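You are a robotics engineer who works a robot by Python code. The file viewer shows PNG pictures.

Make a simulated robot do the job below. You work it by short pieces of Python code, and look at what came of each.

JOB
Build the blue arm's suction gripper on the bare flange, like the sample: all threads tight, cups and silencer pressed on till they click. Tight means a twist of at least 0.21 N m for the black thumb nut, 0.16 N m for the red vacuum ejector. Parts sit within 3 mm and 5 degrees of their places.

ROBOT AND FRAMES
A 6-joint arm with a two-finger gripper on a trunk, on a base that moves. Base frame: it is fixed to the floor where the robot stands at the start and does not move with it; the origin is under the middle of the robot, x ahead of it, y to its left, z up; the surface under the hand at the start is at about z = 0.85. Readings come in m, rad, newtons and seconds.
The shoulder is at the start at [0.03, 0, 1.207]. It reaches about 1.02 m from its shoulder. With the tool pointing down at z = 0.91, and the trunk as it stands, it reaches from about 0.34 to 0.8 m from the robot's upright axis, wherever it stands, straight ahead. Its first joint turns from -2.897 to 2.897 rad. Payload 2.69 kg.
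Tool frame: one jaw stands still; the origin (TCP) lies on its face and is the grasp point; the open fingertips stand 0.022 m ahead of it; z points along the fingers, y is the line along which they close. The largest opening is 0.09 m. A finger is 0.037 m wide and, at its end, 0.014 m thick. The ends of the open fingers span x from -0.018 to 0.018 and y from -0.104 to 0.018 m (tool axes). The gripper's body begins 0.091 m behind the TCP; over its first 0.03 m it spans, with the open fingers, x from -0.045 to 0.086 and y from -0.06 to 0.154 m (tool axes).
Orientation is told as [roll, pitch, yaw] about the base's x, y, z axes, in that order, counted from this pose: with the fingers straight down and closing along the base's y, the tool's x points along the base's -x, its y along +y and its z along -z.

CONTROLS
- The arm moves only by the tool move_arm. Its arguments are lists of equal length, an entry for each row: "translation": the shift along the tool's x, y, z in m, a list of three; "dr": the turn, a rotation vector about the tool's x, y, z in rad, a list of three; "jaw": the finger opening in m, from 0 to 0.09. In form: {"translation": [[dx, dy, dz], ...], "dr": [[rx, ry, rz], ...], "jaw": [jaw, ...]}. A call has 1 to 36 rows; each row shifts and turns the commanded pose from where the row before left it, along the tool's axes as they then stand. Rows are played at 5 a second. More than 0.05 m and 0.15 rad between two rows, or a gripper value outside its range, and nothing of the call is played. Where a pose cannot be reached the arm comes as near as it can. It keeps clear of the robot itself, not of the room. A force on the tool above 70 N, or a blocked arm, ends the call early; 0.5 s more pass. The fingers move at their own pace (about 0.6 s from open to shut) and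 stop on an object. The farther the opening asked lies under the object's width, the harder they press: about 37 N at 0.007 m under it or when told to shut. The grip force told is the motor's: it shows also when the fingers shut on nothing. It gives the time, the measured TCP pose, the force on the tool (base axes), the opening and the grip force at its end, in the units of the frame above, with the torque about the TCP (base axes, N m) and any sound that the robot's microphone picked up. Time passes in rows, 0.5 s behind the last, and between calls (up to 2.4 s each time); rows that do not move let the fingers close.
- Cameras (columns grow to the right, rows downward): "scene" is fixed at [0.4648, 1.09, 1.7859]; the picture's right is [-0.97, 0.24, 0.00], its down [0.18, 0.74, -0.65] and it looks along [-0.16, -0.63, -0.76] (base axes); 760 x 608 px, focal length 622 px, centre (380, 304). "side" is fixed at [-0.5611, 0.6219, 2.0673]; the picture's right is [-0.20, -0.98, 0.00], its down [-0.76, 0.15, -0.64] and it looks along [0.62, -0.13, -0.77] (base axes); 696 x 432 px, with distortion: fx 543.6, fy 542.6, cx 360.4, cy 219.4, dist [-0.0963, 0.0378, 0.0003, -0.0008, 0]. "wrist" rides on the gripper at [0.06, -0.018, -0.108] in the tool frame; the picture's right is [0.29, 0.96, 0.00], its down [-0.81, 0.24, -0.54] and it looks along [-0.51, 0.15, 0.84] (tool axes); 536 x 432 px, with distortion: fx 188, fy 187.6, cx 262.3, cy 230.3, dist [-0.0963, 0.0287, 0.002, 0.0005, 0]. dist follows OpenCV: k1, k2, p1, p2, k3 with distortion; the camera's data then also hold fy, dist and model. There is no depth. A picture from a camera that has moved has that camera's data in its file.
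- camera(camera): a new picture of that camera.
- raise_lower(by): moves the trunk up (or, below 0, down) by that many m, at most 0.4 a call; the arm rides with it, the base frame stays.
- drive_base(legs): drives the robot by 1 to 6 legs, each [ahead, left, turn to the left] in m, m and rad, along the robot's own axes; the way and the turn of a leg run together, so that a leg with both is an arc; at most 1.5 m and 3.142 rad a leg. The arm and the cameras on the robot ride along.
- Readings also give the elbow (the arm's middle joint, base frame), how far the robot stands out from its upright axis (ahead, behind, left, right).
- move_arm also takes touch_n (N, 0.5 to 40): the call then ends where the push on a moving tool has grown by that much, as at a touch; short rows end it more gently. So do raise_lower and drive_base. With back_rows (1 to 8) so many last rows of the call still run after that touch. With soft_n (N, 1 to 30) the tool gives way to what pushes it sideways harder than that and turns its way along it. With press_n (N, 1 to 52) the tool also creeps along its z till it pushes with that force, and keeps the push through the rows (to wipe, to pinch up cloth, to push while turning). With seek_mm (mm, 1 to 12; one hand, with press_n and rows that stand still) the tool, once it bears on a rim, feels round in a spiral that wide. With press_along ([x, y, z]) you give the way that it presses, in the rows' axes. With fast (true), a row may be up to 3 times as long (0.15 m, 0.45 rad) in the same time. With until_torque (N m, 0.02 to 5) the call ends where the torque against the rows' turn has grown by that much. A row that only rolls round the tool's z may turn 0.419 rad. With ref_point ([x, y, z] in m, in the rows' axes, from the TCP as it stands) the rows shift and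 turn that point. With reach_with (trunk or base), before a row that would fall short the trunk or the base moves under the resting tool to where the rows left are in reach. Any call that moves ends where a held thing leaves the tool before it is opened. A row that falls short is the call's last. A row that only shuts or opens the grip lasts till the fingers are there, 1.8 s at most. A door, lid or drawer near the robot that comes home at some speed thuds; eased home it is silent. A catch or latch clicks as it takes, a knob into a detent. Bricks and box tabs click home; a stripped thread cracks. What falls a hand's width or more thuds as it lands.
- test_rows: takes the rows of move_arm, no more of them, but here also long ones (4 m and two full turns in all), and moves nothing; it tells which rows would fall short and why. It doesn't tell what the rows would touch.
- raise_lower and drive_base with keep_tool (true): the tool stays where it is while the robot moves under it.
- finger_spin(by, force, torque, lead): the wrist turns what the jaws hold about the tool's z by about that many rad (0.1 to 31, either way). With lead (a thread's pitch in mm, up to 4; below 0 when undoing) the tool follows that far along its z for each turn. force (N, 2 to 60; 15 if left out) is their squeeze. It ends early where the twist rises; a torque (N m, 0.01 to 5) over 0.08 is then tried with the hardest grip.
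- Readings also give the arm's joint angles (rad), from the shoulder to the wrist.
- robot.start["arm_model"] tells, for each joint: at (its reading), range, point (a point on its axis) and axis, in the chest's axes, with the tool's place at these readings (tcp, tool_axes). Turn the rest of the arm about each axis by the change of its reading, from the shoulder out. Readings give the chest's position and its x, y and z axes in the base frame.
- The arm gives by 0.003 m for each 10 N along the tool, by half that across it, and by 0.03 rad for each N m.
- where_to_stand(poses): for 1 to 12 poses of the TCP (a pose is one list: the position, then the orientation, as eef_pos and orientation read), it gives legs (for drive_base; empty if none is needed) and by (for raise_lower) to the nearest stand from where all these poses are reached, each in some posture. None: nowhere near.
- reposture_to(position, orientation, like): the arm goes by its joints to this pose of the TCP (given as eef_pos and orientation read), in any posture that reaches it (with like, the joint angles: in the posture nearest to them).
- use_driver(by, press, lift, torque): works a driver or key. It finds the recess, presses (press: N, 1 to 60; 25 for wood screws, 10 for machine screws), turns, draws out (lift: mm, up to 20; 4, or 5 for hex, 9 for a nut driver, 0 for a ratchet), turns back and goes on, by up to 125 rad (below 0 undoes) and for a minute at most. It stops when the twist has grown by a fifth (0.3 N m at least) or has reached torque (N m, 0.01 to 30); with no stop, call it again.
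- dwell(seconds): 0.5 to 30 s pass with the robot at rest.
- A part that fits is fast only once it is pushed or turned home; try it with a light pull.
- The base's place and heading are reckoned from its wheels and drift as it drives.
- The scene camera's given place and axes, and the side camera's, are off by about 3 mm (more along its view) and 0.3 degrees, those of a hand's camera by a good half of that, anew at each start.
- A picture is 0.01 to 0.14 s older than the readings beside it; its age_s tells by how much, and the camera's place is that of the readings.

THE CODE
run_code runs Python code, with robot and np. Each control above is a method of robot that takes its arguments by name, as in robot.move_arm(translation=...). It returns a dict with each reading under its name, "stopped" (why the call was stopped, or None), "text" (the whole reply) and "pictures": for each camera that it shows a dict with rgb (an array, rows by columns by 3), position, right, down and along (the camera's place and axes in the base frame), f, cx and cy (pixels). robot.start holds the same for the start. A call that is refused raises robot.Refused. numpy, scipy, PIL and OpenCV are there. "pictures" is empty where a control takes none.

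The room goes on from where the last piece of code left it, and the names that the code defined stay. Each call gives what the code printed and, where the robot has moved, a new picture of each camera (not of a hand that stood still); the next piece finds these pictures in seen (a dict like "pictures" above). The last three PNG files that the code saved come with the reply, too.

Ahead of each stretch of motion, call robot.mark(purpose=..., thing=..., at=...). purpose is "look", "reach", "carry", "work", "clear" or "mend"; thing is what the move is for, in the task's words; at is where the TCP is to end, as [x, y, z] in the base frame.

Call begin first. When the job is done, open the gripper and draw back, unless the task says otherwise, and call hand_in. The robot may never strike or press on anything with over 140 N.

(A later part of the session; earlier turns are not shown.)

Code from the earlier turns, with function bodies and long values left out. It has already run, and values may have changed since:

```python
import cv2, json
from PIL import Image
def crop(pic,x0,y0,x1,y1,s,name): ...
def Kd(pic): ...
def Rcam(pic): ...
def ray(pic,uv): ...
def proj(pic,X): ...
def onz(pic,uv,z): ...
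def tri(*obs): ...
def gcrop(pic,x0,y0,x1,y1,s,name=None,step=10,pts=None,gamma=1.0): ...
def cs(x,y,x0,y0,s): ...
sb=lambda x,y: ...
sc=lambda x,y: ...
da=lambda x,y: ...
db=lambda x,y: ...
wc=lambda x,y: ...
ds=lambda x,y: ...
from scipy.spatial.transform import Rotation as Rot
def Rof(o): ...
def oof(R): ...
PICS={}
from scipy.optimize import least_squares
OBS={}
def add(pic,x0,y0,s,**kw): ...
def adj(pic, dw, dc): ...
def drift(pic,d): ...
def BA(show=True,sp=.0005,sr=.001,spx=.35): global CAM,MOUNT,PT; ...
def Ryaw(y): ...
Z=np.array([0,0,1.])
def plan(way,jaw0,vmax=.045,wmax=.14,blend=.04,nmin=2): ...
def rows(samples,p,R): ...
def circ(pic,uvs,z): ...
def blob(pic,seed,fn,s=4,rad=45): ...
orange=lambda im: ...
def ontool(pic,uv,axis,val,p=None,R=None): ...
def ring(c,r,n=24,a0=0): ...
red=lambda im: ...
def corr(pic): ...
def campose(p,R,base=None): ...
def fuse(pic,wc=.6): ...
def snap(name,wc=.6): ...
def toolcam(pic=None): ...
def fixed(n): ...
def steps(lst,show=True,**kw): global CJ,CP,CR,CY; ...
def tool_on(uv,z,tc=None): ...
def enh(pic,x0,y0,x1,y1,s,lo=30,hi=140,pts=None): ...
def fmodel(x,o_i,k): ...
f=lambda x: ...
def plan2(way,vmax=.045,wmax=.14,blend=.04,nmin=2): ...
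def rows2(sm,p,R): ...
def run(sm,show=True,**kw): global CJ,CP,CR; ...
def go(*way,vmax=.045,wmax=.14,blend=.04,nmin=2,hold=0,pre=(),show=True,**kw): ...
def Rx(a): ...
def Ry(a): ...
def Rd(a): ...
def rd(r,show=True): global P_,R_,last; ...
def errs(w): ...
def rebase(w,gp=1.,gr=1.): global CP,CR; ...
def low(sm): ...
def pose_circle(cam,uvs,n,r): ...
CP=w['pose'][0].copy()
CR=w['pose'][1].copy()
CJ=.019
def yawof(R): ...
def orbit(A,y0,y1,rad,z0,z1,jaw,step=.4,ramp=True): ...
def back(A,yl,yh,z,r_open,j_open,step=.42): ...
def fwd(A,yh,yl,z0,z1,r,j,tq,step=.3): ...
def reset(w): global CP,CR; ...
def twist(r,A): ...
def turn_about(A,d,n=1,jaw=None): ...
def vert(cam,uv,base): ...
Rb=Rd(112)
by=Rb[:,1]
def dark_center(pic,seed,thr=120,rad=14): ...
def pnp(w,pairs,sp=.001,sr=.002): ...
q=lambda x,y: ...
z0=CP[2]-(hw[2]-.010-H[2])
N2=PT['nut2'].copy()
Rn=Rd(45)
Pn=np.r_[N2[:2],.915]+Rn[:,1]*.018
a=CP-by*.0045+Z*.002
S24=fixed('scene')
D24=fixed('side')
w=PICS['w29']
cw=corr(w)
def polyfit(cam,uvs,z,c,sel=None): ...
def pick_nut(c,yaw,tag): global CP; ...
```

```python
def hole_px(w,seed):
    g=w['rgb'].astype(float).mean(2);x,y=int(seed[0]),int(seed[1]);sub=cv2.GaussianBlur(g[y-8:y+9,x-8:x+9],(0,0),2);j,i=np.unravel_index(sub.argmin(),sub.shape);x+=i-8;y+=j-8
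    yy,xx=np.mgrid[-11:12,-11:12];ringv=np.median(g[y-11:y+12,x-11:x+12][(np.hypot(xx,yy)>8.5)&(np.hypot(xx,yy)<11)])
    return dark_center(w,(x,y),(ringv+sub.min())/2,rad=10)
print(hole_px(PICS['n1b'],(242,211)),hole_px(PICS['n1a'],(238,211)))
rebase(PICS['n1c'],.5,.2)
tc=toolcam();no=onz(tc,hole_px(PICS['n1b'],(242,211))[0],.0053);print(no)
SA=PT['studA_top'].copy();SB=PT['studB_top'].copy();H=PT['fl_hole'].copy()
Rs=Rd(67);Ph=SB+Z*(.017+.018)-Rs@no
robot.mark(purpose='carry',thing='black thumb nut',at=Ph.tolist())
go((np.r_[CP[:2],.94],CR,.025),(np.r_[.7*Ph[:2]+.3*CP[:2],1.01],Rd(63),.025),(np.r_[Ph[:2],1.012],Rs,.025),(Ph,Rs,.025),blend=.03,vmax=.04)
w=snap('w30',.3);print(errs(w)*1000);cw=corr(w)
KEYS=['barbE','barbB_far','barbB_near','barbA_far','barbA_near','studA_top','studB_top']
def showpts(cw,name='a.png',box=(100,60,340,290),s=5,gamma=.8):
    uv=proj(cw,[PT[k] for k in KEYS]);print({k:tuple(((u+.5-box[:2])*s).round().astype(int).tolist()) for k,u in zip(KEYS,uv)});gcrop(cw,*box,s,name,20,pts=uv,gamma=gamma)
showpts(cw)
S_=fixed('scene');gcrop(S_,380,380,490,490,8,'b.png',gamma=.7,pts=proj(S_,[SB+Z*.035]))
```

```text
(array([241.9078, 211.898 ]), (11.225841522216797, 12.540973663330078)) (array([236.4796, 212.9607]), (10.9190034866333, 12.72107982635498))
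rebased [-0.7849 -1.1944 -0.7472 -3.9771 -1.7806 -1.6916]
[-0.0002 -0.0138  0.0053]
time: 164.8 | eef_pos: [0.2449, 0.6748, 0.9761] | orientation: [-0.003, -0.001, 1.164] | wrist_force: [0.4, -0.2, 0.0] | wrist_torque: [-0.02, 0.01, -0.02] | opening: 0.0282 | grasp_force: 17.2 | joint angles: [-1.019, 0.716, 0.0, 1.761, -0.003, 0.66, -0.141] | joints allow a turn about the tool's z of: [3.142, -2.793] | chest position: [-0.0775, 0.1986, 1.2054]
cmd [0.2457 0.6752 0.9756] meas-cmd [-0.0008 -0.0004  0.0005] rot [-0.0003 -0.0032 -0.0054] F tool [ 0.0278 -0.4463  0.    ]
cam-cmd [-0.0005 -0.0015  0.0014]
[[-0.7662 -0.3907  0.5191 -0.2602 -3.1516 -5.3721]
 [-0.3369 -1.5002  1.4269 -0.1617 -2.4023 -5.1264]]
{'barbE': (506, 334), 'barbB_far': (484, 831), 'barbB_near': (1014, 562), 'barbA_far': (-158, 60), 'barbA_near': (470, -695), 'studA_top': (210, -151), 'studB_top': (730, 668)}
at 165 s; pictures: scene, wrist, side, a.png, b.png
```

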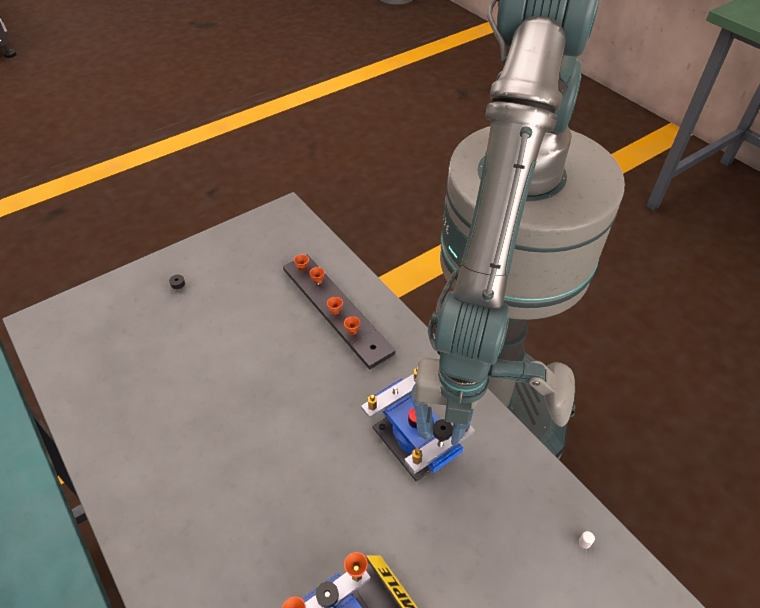

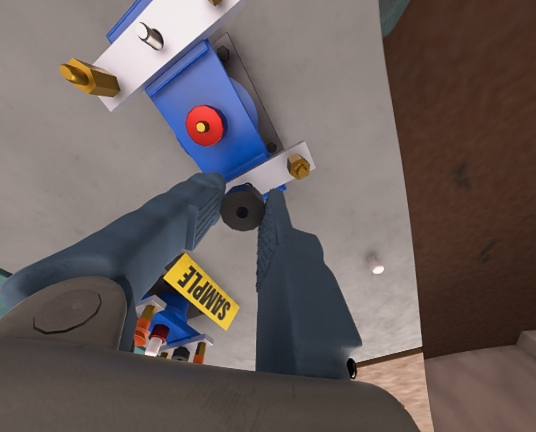

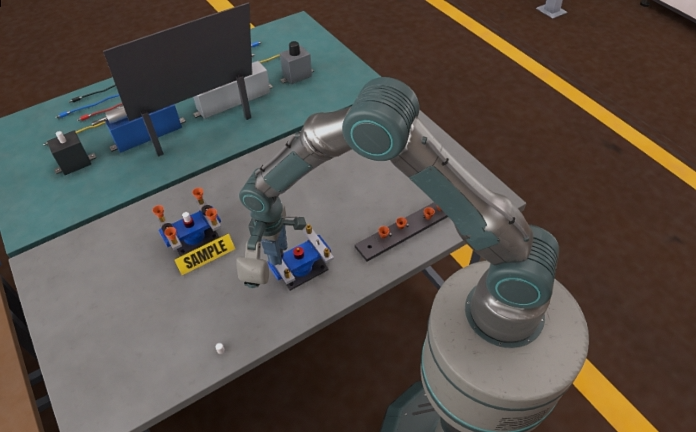

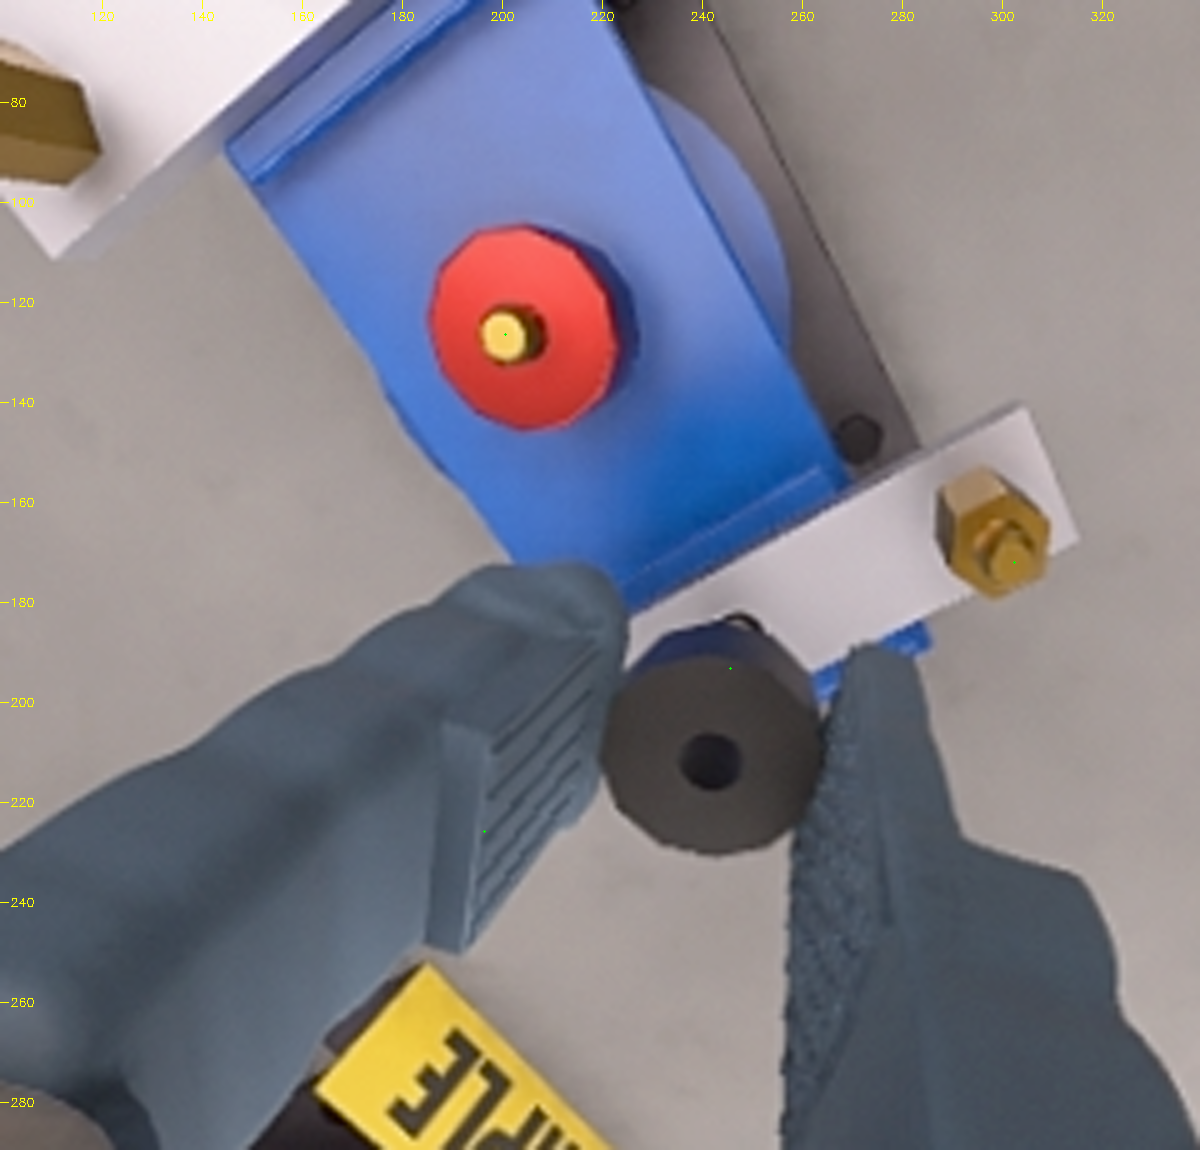

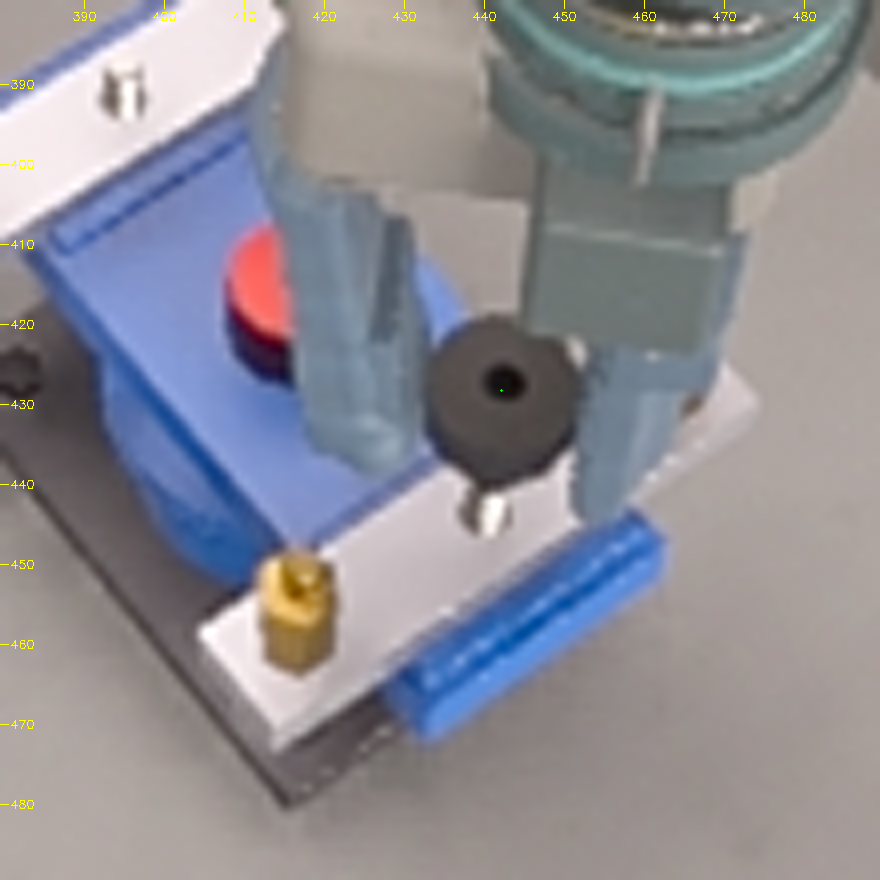

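```python
def locate(w,pairs,off,spx=None,dpx=None):
    p0,R0_=w['pose']
    def f(x):
        p=p0+x[:3];R=Rot.from_rotvec(x[3:]).as_matrix()@R0_;c=corr(campose(p,R))
        o=[x[:3]/.001,x[3:]/.002]+[(proj(c,X)-uv)/.3 for X,uv in pairs]
        if spx is not None:o.append((proj(CAM['S'],p+R@off)-spx)/.3)
        if dpx is not None:o.append((proj(CAM['D'],p+R@off)-dpx)/.3)
        return np.concatenate(o)
    s=least_squares(f,np.zeros(6),x_scale=.001);x=s.x;p=p0+x[:3];R=Rot.from_rotvec(x[3:]).as_matrix()@R0_
    print('loc-cmd',(p-w['cmd'][0])*1000,Rot.from_matrix(R@w['cmd'][1].T).as_rotvec()*1000,'res',(s.fun[6:]*.3).round(2))
    return p+R@off
w=PICS['w30'];q=lambda x,y:cs(x,y,100,60,5)
add('w30',100,60,5,barbE=(504,336),barbB_near=(1012,561))
hw=locate(w,[(PT[k],OBS[k]['w30']) for k in('barbE','barbB_near')],no,cs(505,382,380,380,8));print(hw-SB)
P0=CP+(SB-hw)*[1,1,0];z0=CP[2]-(hw[2]-.017-SB[2])
robot.mark(purpose='carry',thing='black thumb nut',at=[*P0[:2],z0-.004])
hs=[.014,.009,.005,.002,.0005,-.001,-.002,-.003,-.004,-.005,-.006,-.007,-.008,-.009,-.010,-.011,-.012]
r=run([(np.r_[P0[:2],z0+h],Rs,.025) for h in hs],touch_n=3)
w=snap('w31');print(errs(w)*1000,'height',(w['tcp'][2]+w['pc'][2])/2-z0)
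CP[2]=(w['tcp'][2]+w['pc'][2])/2-.0003;w['cmd']=(CP.copy(),CR.copy());fuse(w,.3)
showpts(corr(w))
S_=fixed('scene');gcrop(S_,380,380,490,490,8,'b.png',gamma=.7,pts=proj(S_,[np.r_[SB[:2],CP[2]-.005]]))
```

```text
loc-cmd [-0.7047 -0.7157  1.1104] [-0.1379 -1.838  -4.4884] res [ 0.07 -0.14 -0.12  0.17 -0.1   0.12]
[-0.0007 -0.0008  0.0361]
time: 168.1 | eef_pos: [0.2458, 0.6767, 0.9494] | orientation: [0.001, 0.002, 1.172] | wrist_force: [-3.1, -0.2, -0.9] | wrist_torque: [0.03, 0.1, -0.04] | opening: 0.0282 | grasp_force: 17.0 | joint angles: [-1.018, 0.768, 0.0, 1.752, 0.002, 0.621, -0.155] | joints allow a turn about the tool's z of: [3.142, -2.793] | chest position: [-0.0778, 0.1987, 1.2054] | stopped in row 14: the force on the tool changed by as much as was asked; the commanded pose now lies on the row's line, as far along as the tool got
cmd [0.2464 0.676  0.9444] meas-cmd [-0.0006  0.0007  0.005 ] rot [-0.0015  0.0017  0.0026] F tool [1.3954 2.7754 0.9   ]
cam-cmd [ 0.0006 -0.0011  0.0055]
[[-0.5847  0.7358  4.9536 -1.4525  1.7001  2.6284]
 [ 0.5322 -1.3258  5.3622 -3.0016  0.7534  2.4592]] height -0.006775839673614836
{'barbE': (446, 332), 'barbB_far': (432, 921), 'barbB_near': (1068, 614), 'barbA_far': (-546, -110), 'barbA_near': (192, -1825), 'studA_top': (17, -352), 'studB_top': (722, 729)}
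at 168 s; pictures: scene, wrist, side, a.png, b.png
```

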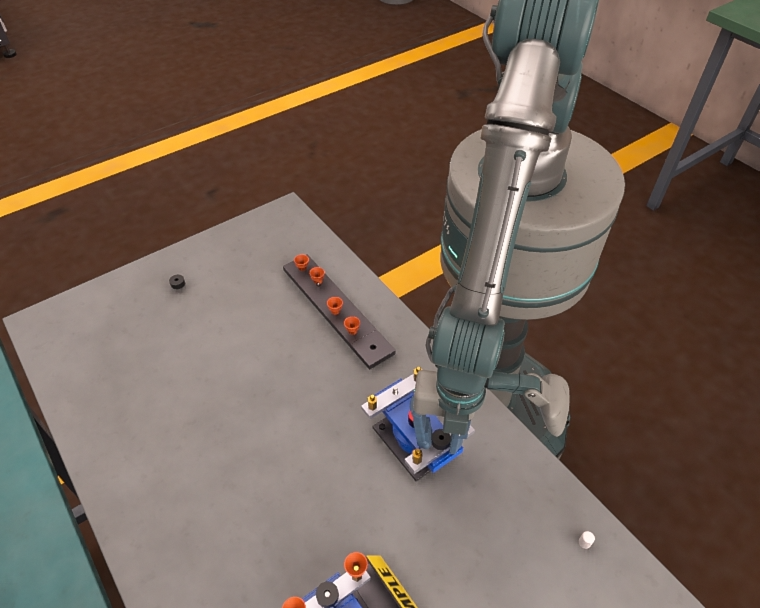

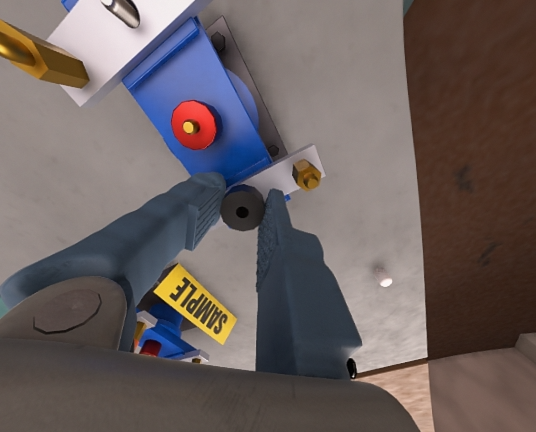

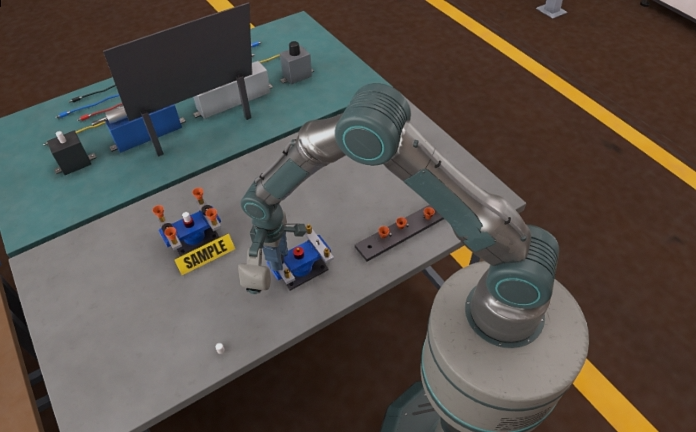

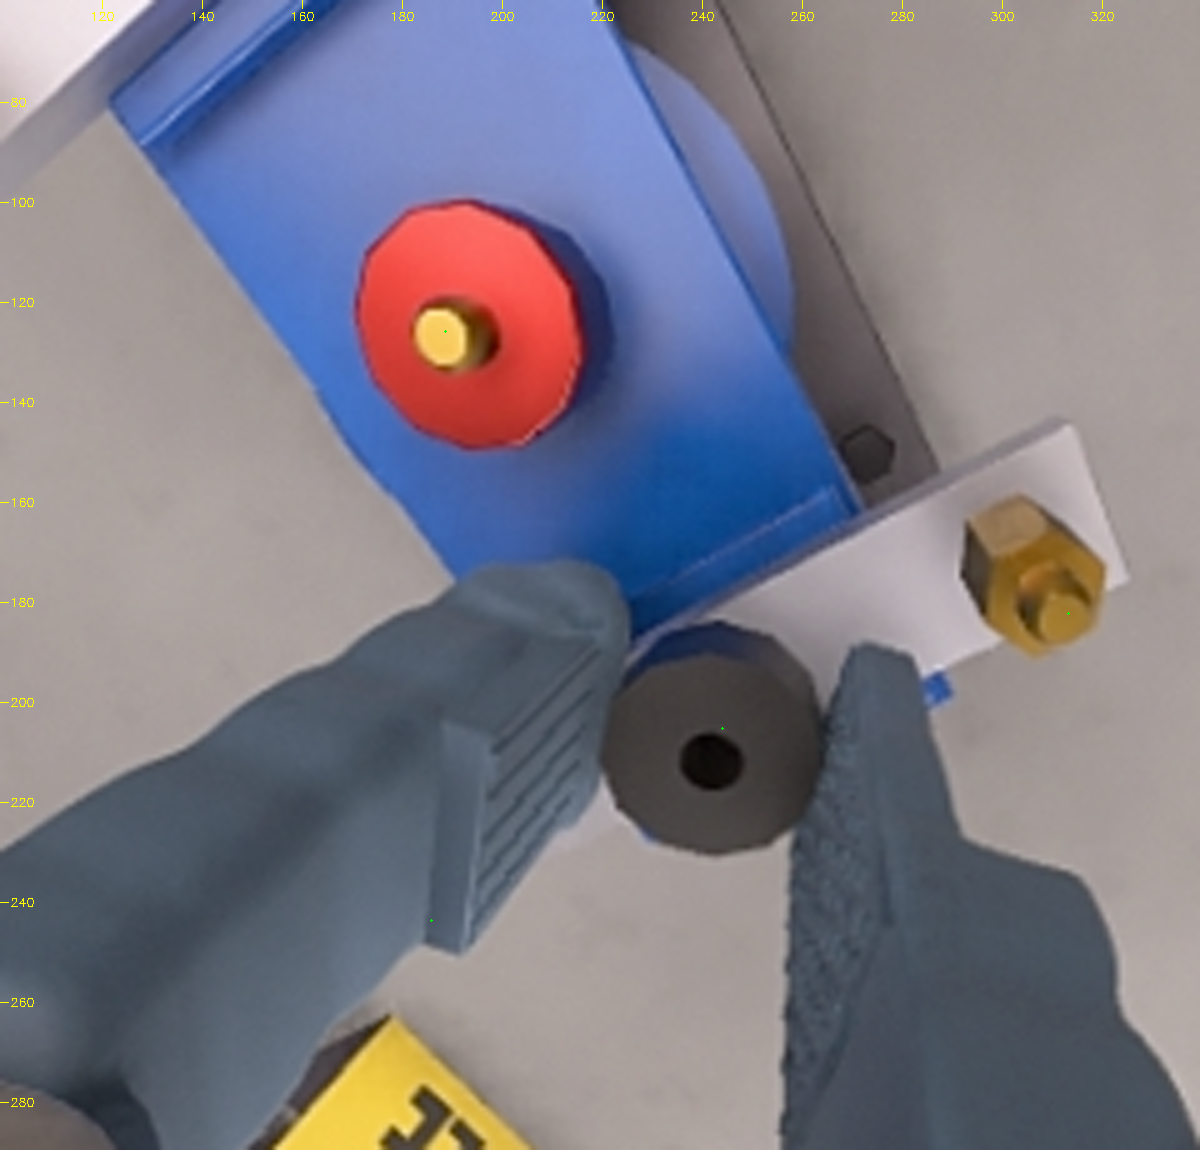

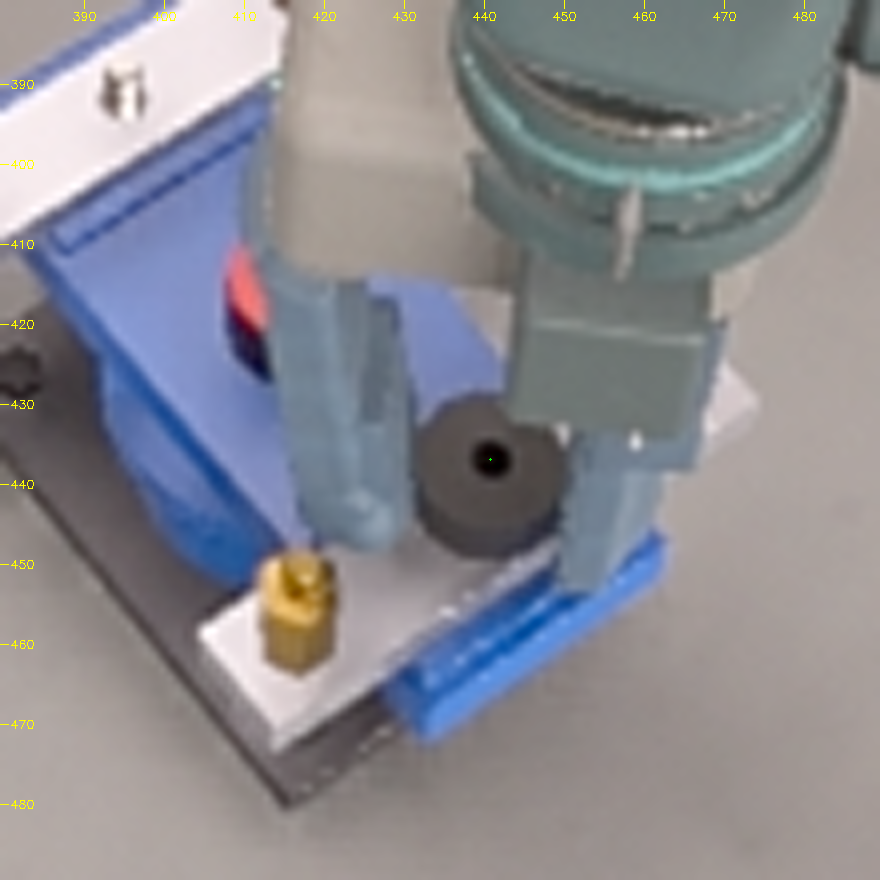

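```python
NH,NL=np.radians(67),np.radians(-23)
A=CP+CR@no+[-.00045,0,0];print(A)
def nback(A,z):
    R=Ryaw(NL)
    return run([(np.r_[A[:2],z]+R[:,1]*.0152,R,.035),(np.r_[A[:2],z]+R[:,1]*.017,R,.035)]+orbit(A,NL,NH,.017,z,z,.035,.42),fast=True,show=False)
def nfwd(A,z0,z1,j=.0258,tq=.14,close=True,step=.28):
    R=Ryaw(NH);g=np.r_[A[:2],z0]+R[:,1]*.014
    r=run(([(g,R,.032),(g,R,j)] if close else [])+orbit(A,NH,NL,.014,z0,z1,j,step=step),fast=True,until_torque=tq,show=False)
    print('  t',r['time'],'z',r['eef_pos'][2],'F',r['wrist_force'],'T',r['wrist_torque'],'o',r['opening'],r['grasp_force'],r['stopped'],r.get('heard'))
    return r
def nut_top(tag):
    w=snap(tag,.5);u=hole_px(w,(242,211))[0];return u,vert(corr(w),u,np.r_[A[:2],0])
zc=CP[2]
robot.mark(purpose='work',thing='black thumb nut',at=(np.r_[A[:2],.9445]+Ryaw(NL)[:,1]*.014).tolist())
r=nfwd(A,zc-.001,zc-.0016,.025,close=False,step=.2);print(nut_top('t0'))
zc-=.0006
for i in range(3):
    if r['stopped']:break
    nback(A,zc);r=nfwd(A,zc,zc-.0009);zc-=.0003;print(nut_top('t%d'%(i+1)))
S_=fixed('scene');gcrop(S_,380,380,490,490,8,'b.png',gamma=.7,pts=proj(S_,[np.r_[SB[:2],z] for z in(.9445,.9385)]))
gcrop(PICS['t%d'%(i+1)],140,120,340,290,5,'a.png',20,gamma=.7)
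```

```text
[0.2587 0.6707 0.9441]
cmd [0.2641 0.6836 0.9478] meas-cmd [-0.0011 -0.0001  0.0018] rot [-0.0028  0.0012  0.0034] F tool [-0.4272 -1.7741 -4.2   ]
  t 170.5 z 0.9496 F [-0.3, -1.8, 4.2] T [-0.02, -0.05, 0.02] o 0.0282 17.4 None None
cam-cmd [ 0.0011 -0.0015  0.0006]
(array([241.5723, 212.5431]), np.float64(0.9447436584537922))
cmd [0.243  0.6774 0.9488] meas-cmd [-0.0018 -0.0016 -0.0003] rot [ 0.002  -0.003   0.0036] F tool [-0.502   0.8649  0.4   ]
cmd [0.2641 0.6836 0.9479] meas-cmd [-0.0007 -0.      0.0006] rot [-0.0024  0.0021 -0.0006] F tool [-1.0212 -0.8702 -1.3   ]
  t 175.3 z 0.9485 F [0.6, -1.2, 1.3] T [0.0, -0.07, 0.01] o 0.0285 13.5 None None
cam-cmd [-0.0003 -0.0015 -0.    ]
(array([241.392 , 212.7624]), np.float64(0.9442173865422089))
cmd [0.243  0.6774 0.9485] meas-cmd [-0.0006 -0.0001  0.0002] rot [ 0.0029 -0.0034  0.0036] F tool [-0.2093 -0.2371 -0.4   ]
cmd [0.2641 0.6836 0.9476] meas-cmd [-0.0007  0.0002  0.0004] rot [ 0.0001  0.0054 -0.0036] F tool [ 0.745   0.9874 -1.    ]
  t 179.7 z 0.948 F [-0.3, 1.2, 1.0] T [0.07, 0.02, 0.01] o 0.0285 11.5 None None
cam-cmd [-0.0002 -0.0008  0.0008]
(array([241.3281, 213.2805]), np.float64(0.9446508865008805))
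cmd [0.243  0.6774 0.9482] meas-cmd [-0.0011 -0.0016  0.0001] rot [ 0.0012 -0.0049  0.0056] F tool [-0.1954 -0.4603 -0.3   ]
cmd [0.2641 0.6836 0.9473] meas-cmd [-0.0007 -0.0002 -0.0004] rot [-0.0001  0.0022 -0.0046] F tool [-0.5463  2.296  -0.9   ]
  t 184.0 z 0.9469 F [1.4, 1.9, 0.9] T [0.0, 0.0, 0.06] o 0.0285 11.0 None None
cam-cmd [-0.0006 -0.0014  0.0006]
(array([241.427 , 213.1151]), np.float64(0.94386861348898))
at 184 s; pictures: scene, wrist, side, b.png, a.png
```

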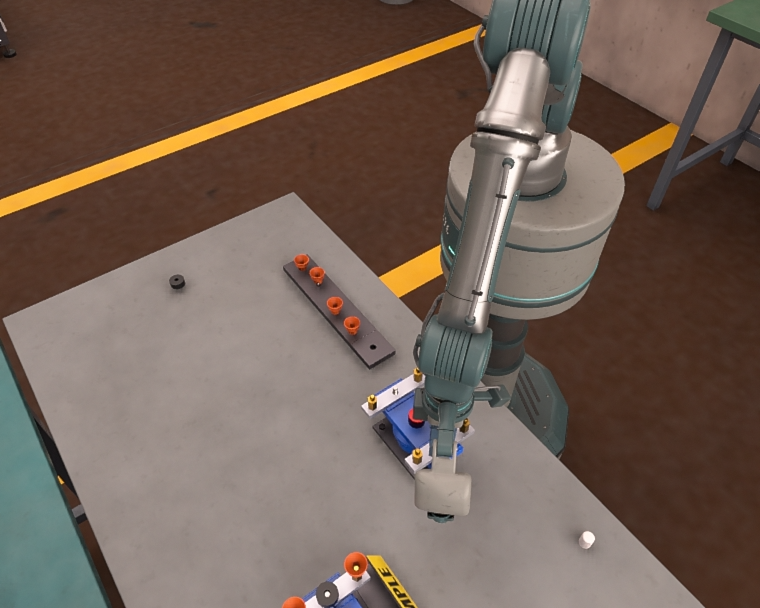

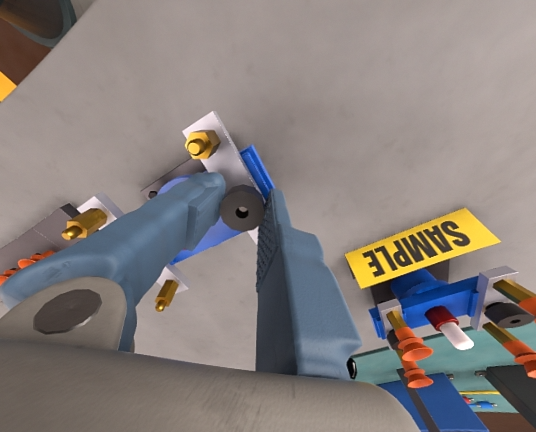

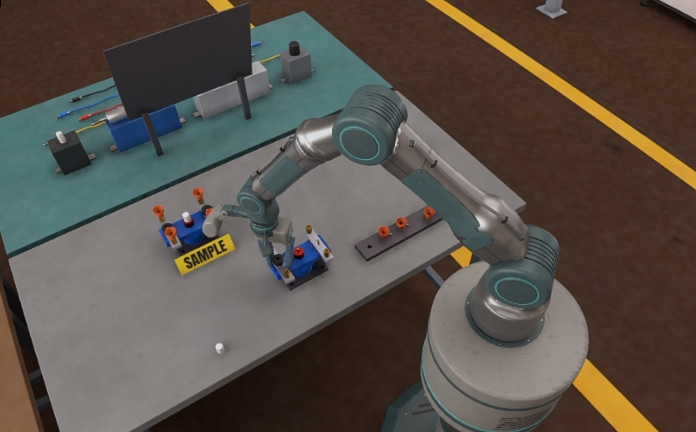

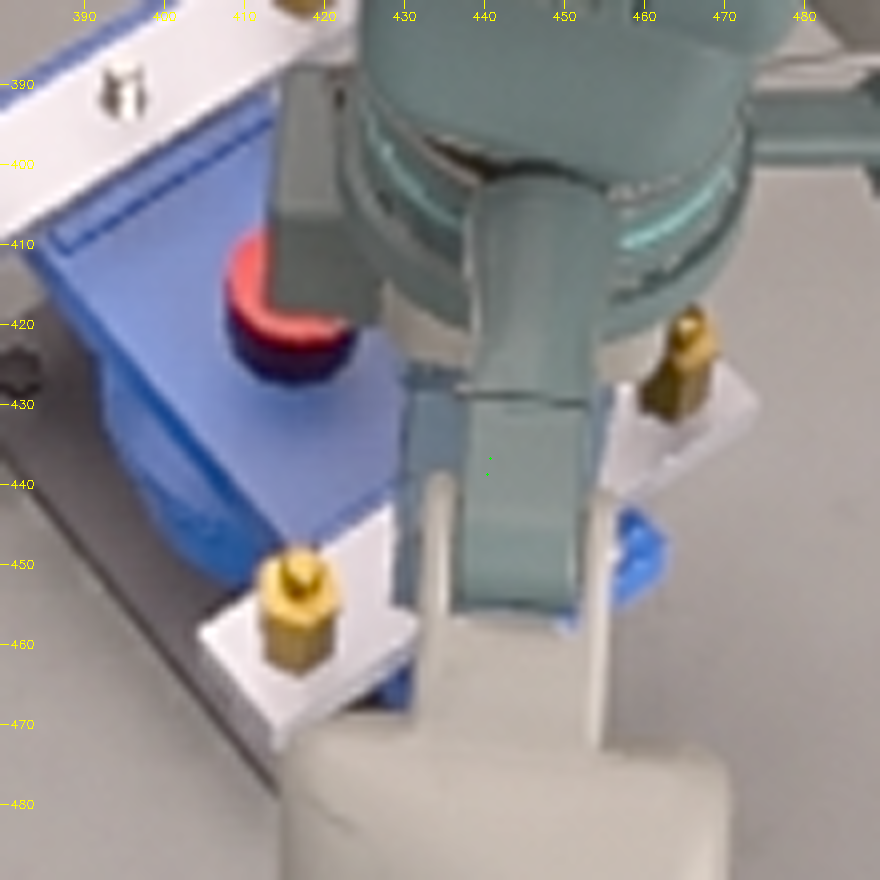

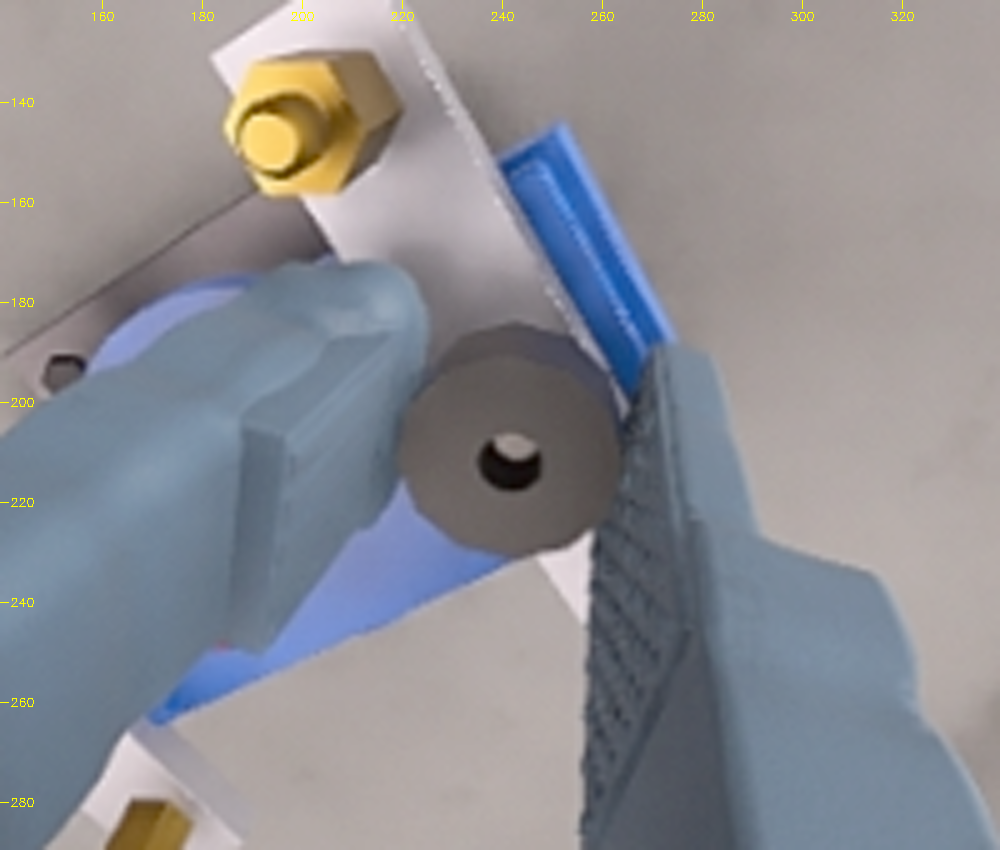

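```python
Image.fromarray(np.hstack([gcrop(PICS['t%d'%i],231,202,253,224,14,gamma=.7) for i in range(4)])).save('a.png')
```

```text
at 184 s; pictures: a.png
```

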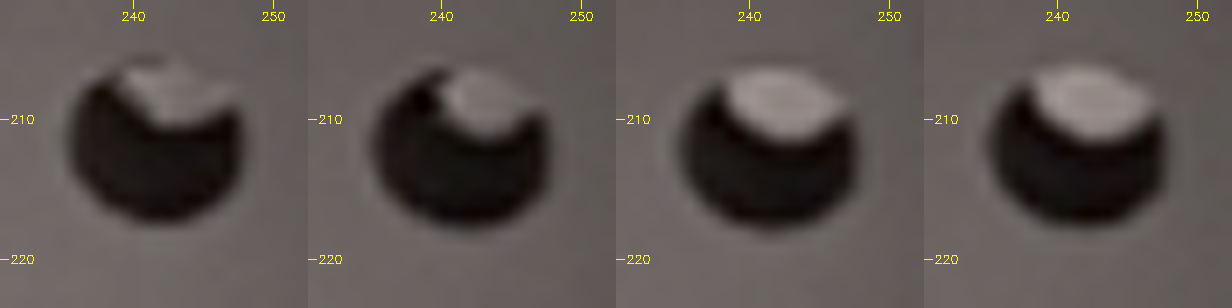

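```python
robot.mark(purpose='work',thing='black thumb nut',at=(np.r_[A[:2],.9445]+Ryaw(NL)[:,1]*.014).tolist())
import io,contextlib
def quiet(f,*a,**k):
    b=io.StringIO()
    with contextlib.redirect_stdout(b): r=f(*a,**k)
    t=[l for l in b.getvalue().split('\n') if l.startswith('  t')]
    if t:print(t[0])
    return r
for i in range(18):
    r=quiet(nback,A,zc)
    if r['stopped']:print('back',r['text']);break
    r=quiet(nfwd,A,zc,max(zc-.0005,.9446),step=.32);zc=max(zc-.0003,.9449)
    if r['stopped']:break
w=snap('w32');print(errs(w)*1000);print(r['text'])
gcrop(w,140,120,340,290,5,'a.png',20,gamma=.7)
S_=fixed('scene');gcrop(S_,380,380,490,490,8,'b.png',gamma=.7,pts=proj(S_,[np.r_[SB[:2],z] for z in(.9445,.9385)]))
```

```text
t 188.3 z 0.9465 F [-2.7, 2.7, -0.5] T [0.08, 0.09, 0.0] o 0.0283 11.2 None None
  t 192.7 z 0.9477 F [-4.1, 2.6, 1.8] T [0.07, 0.08, -0.04] o 0.0286 11.2 None None
  t 197.1 z 0.9479 F [-3.3, 1.8, 1.8] T [0.01, 0.01, -0.07] o 0.0283 11.1 None None
  t 201.6 z 0.9482 F [-2.8, 2.2, 0.9] T [0.07, 0.13, -0.08] o 0.0284 11.1 None None
  t 205.8 z 0.9463 F [-4.3, 5.9, 0.7] T [0.09, 0.11, -0.11] o 0.0284 11.1 None None
  t 210.1 z 0.9449 F [-6.6, 7.7, 0.4] T [0.06, 0.08, -0.12] o 0.0284 11.3 None None
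  t 214.6 z 0.9465 F [-6.3, 8.8, -0.2] T [0.1, 0.07, -0.12] o 0.0283 13.9 None None
  t 219.0 z 0.9453 F [-1.8, 8.6, 0.2] T [0.05, 0.11, -0.05] o 0.0285 13.4 None None
  t 223.2 z 0.9452 F [-5.6, 9.6, -0.6] T [0.11, 0.15, -0.12] o 0.0288 13.8 None None
  t 227.6 z 0.9463 F [-4.0, 7.2, 0.6] T [0.15, 0.1, -0.06] o 0.0286 12.8 None None
  t 232.4 z 0.9436 F [-4.6, 8.8, -0.2] T [0.09, 0.15, -0.07] o 0.0285 12.2 None None
  t 236.9 z 0.9454 F [-8.9, 11.5, 1.2] T [0.09, 0.11, -0.16] o 0.0286 10.8 None None
  t 241.2 z 0.9442 F [-10.2, 10.3, -0.9] T [0.09, 0.11, -0.21] o 0.0286 14.8 None None
  t 245.5 z 0.9437 F [-2.8, 11.2, 0.3] T [0.06, 0.17, -0.07] o 0.0281 12.2 None None
  t 249.8 z 0.9449 F [-10.3, 14.0, -0.4] T [0.13, 0.13, -0.26] o 0.0288 13.3 None None
  t 254.1 z 0.9444 F [-6.4, 13.4, -1.0] T [0.14, 0.12, -0.08] o 0.029 13.4 None None
  t 258.5 z 0.9445 F [-11.4, 14.6, -0.2] T [0.15, 0.12, -0.09] o 0.0285 13.9 None None
  t 263.0 z 0.9447 F [4.4, 2.5, -0.4] T [0.17, -0.06, -0.01] o 0.0283 13.6 stopped in row 9: the torque grew by the amount asked; the commanded pose is now the measured one None
cam-cmd [-0.0015 -0.0087  0.0014]
[[ -1.1368  -0.136    0.1     11.3792   2.6188 174.3937]
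 [ -2.04    -1.4217   1.1802  12.8944   4.925  173.2632]]
time: 263.0
eef_pos: [0.263, 0.6835, 0.9447]
orientation: [0.01, 0.006, -0.227]
wrist_force: [4.4, 2.5, -0.4]
wrist_torque: [0.17, -0.06, -0.01]
opening: 0.0283
grasp_force: 13.6
joint angles: [-0.998, 0.796, 0.0, 1.705, 0.014, 0.63, 1.213]
elbow: [0.1219, 0.4616, 1.4635]
joints allow a turn about the tool's z of: [1.745, -4.189]
trunk travel left (down, up): [-0.275, 0.265]
robot x, y, heading: [-0.0774, 0.1932, 0.002]
stands out: [0.42, 0.27, 0.658, 0.27]
chest position: [-0.0772, 0.1989, 1.2058]
chest axes: [[1.0, -0.0002, -0.0027], [0.0002, 1.0, -0.0029], [0.0027, 0.0029, 1.0]]
stopped in row 9: the torque grew by the amount asked; the commanded pose is now the measured one
at 263 s; pictures: scene, wrist, side, a.png, b.png
```

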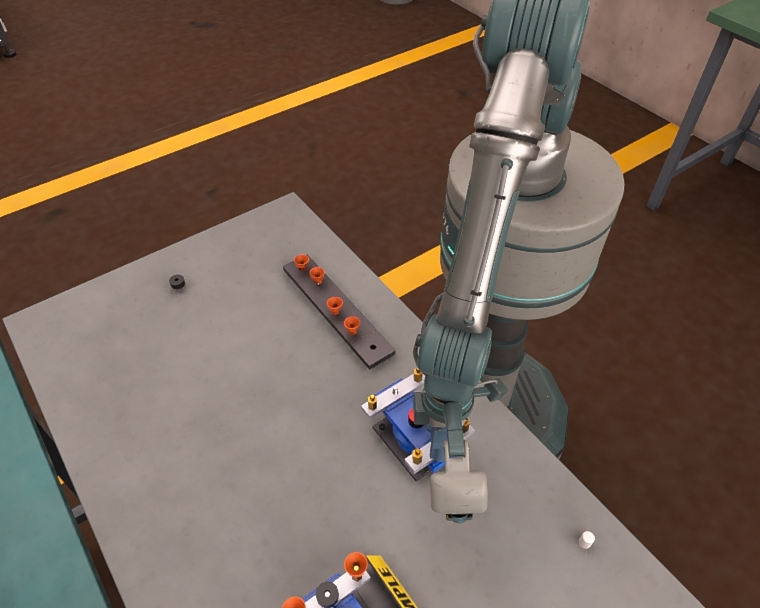

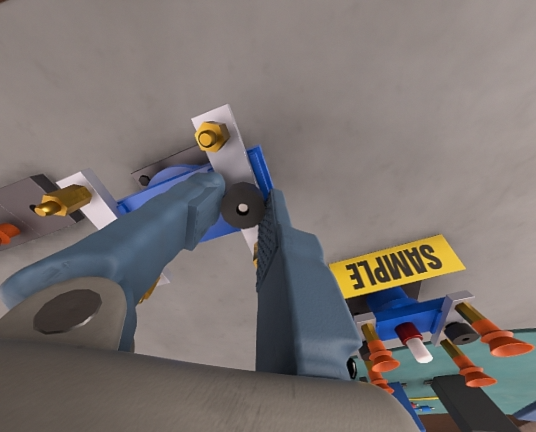

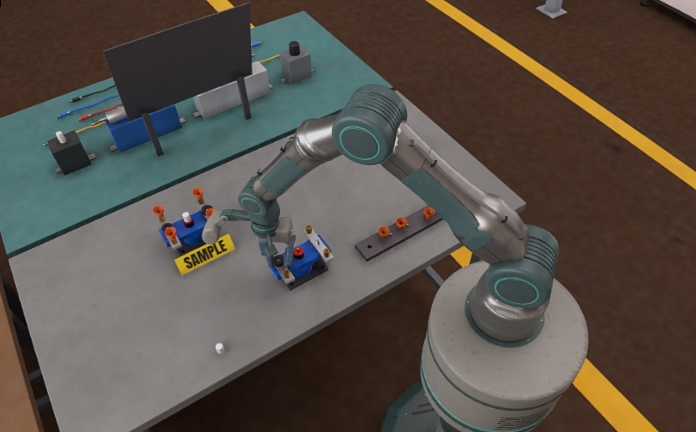

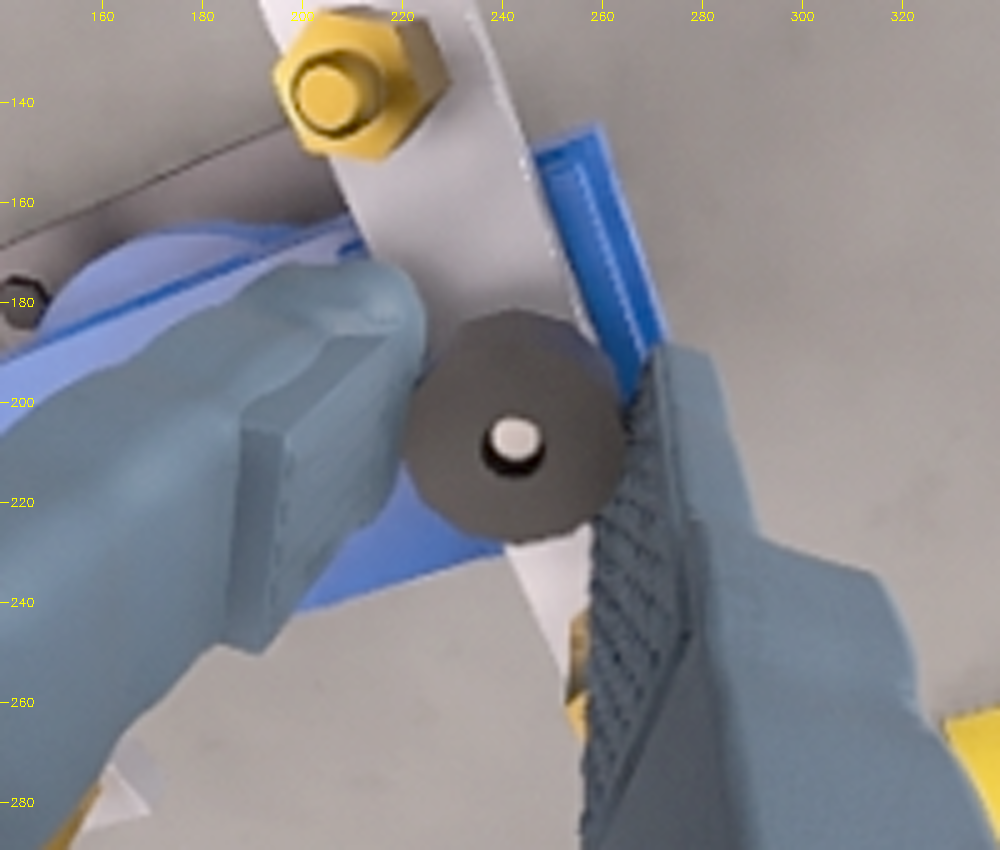

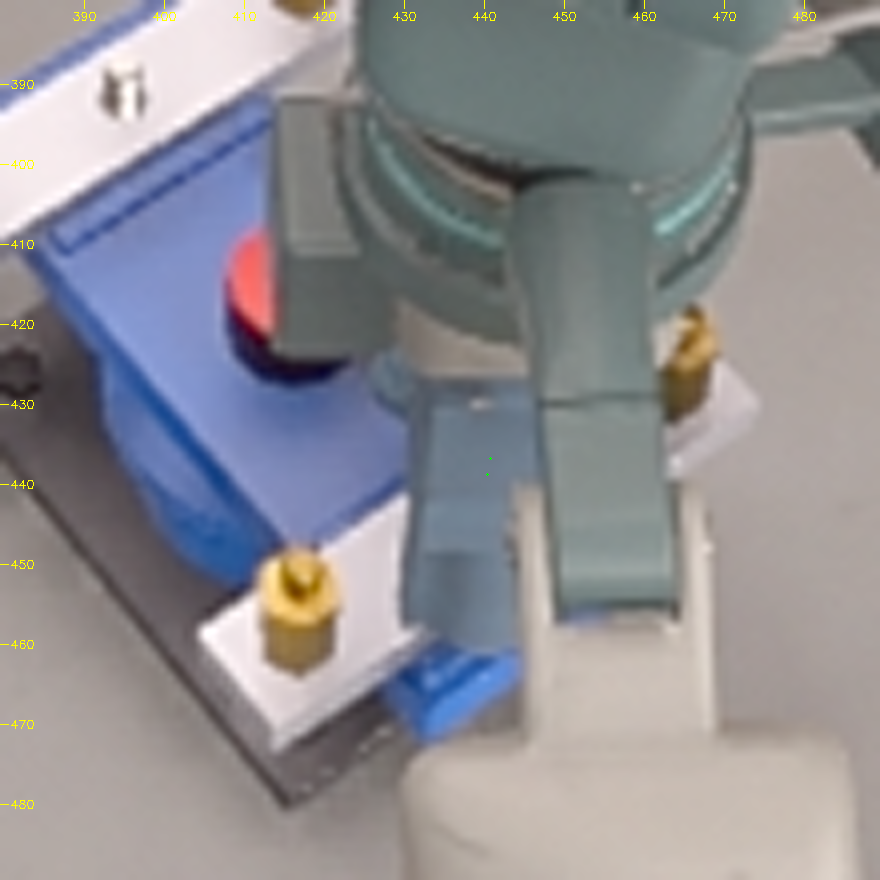

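```python
def rows2(sm,p,R,end=None):
    T=[];Dr=[];J=[];p=np.array(p,float)
    for q,Rn,j in sm:
        t=(R.T@(q-p)).round(4);d=Rot.from_matrix(R.T@Rn).as_rotvec().round(4)
        if np.abs(t).max()<1.5e-4 and np.abs(d).max()<1.5e-4 and T: t*=0;d*=0
        T.append(t.tolist());Dr.append(d.tolist());J.append(round(float(np.clip(j,0,.09)),4));p=p+R@t;R=R@Rot.from_rotvec(d).as_matrix()
    if end is not None:end+= [p,R]
    return dict(translation=T,dr=Dr,jaw=J)
def run(sm,show=True,**kw):
    global CP,CR,CJ
    e=[];rw=rows2(sm,CP,CR,e);r=rd(robot.move_arm(**rw,**kw),show)
    CP,CR=e;CJ=sm[-1][2]
    print('cmd',CP,'meas-cmd',P_-CP,'rot',Rot.from_matrix(R_@CR.T).as_rotvec(),'F tool',CR.T@r['wrist_force'])
    return r
def tighten(Ax,z,target=.29):
    global CP
    y0=yawof(CR);y1=y0+np.radians(30) if y0<np.radians(35) else y0
    R=Ryaw(y0);R1=Ryaw(y1);g=np.r_[Ax[:2],z]+R1[:,1]*.014
    sm=[(np.r_[Ax[:2],z+.0005]+R[:,1]*.0152,R,.035)]+(orbit(Ax,y0,y1,.017,z+.0005,z,.035,.14) if y1!=y0 else [])+[(g,R1,.032),(g,R1,.0225),(g,R1,.0225)]
    r=run(sm);print('twist',twist(r,Ax))
    for i in range(25):
        r=run(turn_about(Ax,-.022 if i==0 or tw<.12 else -.012),until_torque=.42,show=False)
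        tw=twist(r,Ax);print(i,'twist',round(tw,3),r['wrist_torque'],r['wrist_force'],r['opening'],r['grasp_force'],r['orientation'],r['stopped'],r.get('heard'))
        if tw>target or r['stopped'] or (i>=3 and tw<.08):break
w=PICS['w32'];reset(w);Ax=onz(corr(w),cs(513,447,140,120,5),.9385);print(Ax-SB)
robot.mark(purpose='work',thing='black thumb nut',at=CP.tolist())
tighten(Ax,.9445)
w=snap('w33');gcrop(w,200,170,290,250,10,'a.png',gamma=.7)
```

```text
reset [0.2626 0.6828 0.9453] [ 0.0104  0.0073 -0.2276]
[-0.0003 -0.0005  0.0032]
time: 265.7 | eef_pos: [0.253, 0.6837, 0.9435] | orientation: [-0.002, -0.001, 0.295] | wrist_force: [4.4, -3.5, -0.6] | mean force: [3.17, -2.67, 0.29] | wrist_torque: [0.22, -0.08, -0.02] | opening: 0.0282 | grasp_force: 28.6 | joint angles: [-1.018, 0.792, 0.0, 1.717, -0.003, 0.628, 0.726] | joints allow a turn about the tool's z of: [2.269, -3.665] | chest position: [-0.0775, 0.1985, 1.2058]
cmd [0.254  0.6828 0.9445] meas-cmd [-0.001   0.0009 -0.001 ] rot [-0.0016 -0.0016 -0.001 ] F tool [-3.1877 -4.6313  0.5999]
twist -0.06475724683902434
cmd [0.2543 0.6829 0.9445] meas-cmd [-0.0013  0.0008 -0.001 ] rot [-0.0019 -0.0006  0.013 ] F tool [ 0.1077 -3.7092 -0.3999]
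0 twist 0.316 [0.12, -0.01, 0.31] [0.9, -3.6, 0.4] 0.0282 29.1 [-0.002, 0.0, 0.287] None None
cam-cmd [-0.0021 -0.001  -0.0008]
at 266 s; pictures: scene, wrist, side, a.png
```

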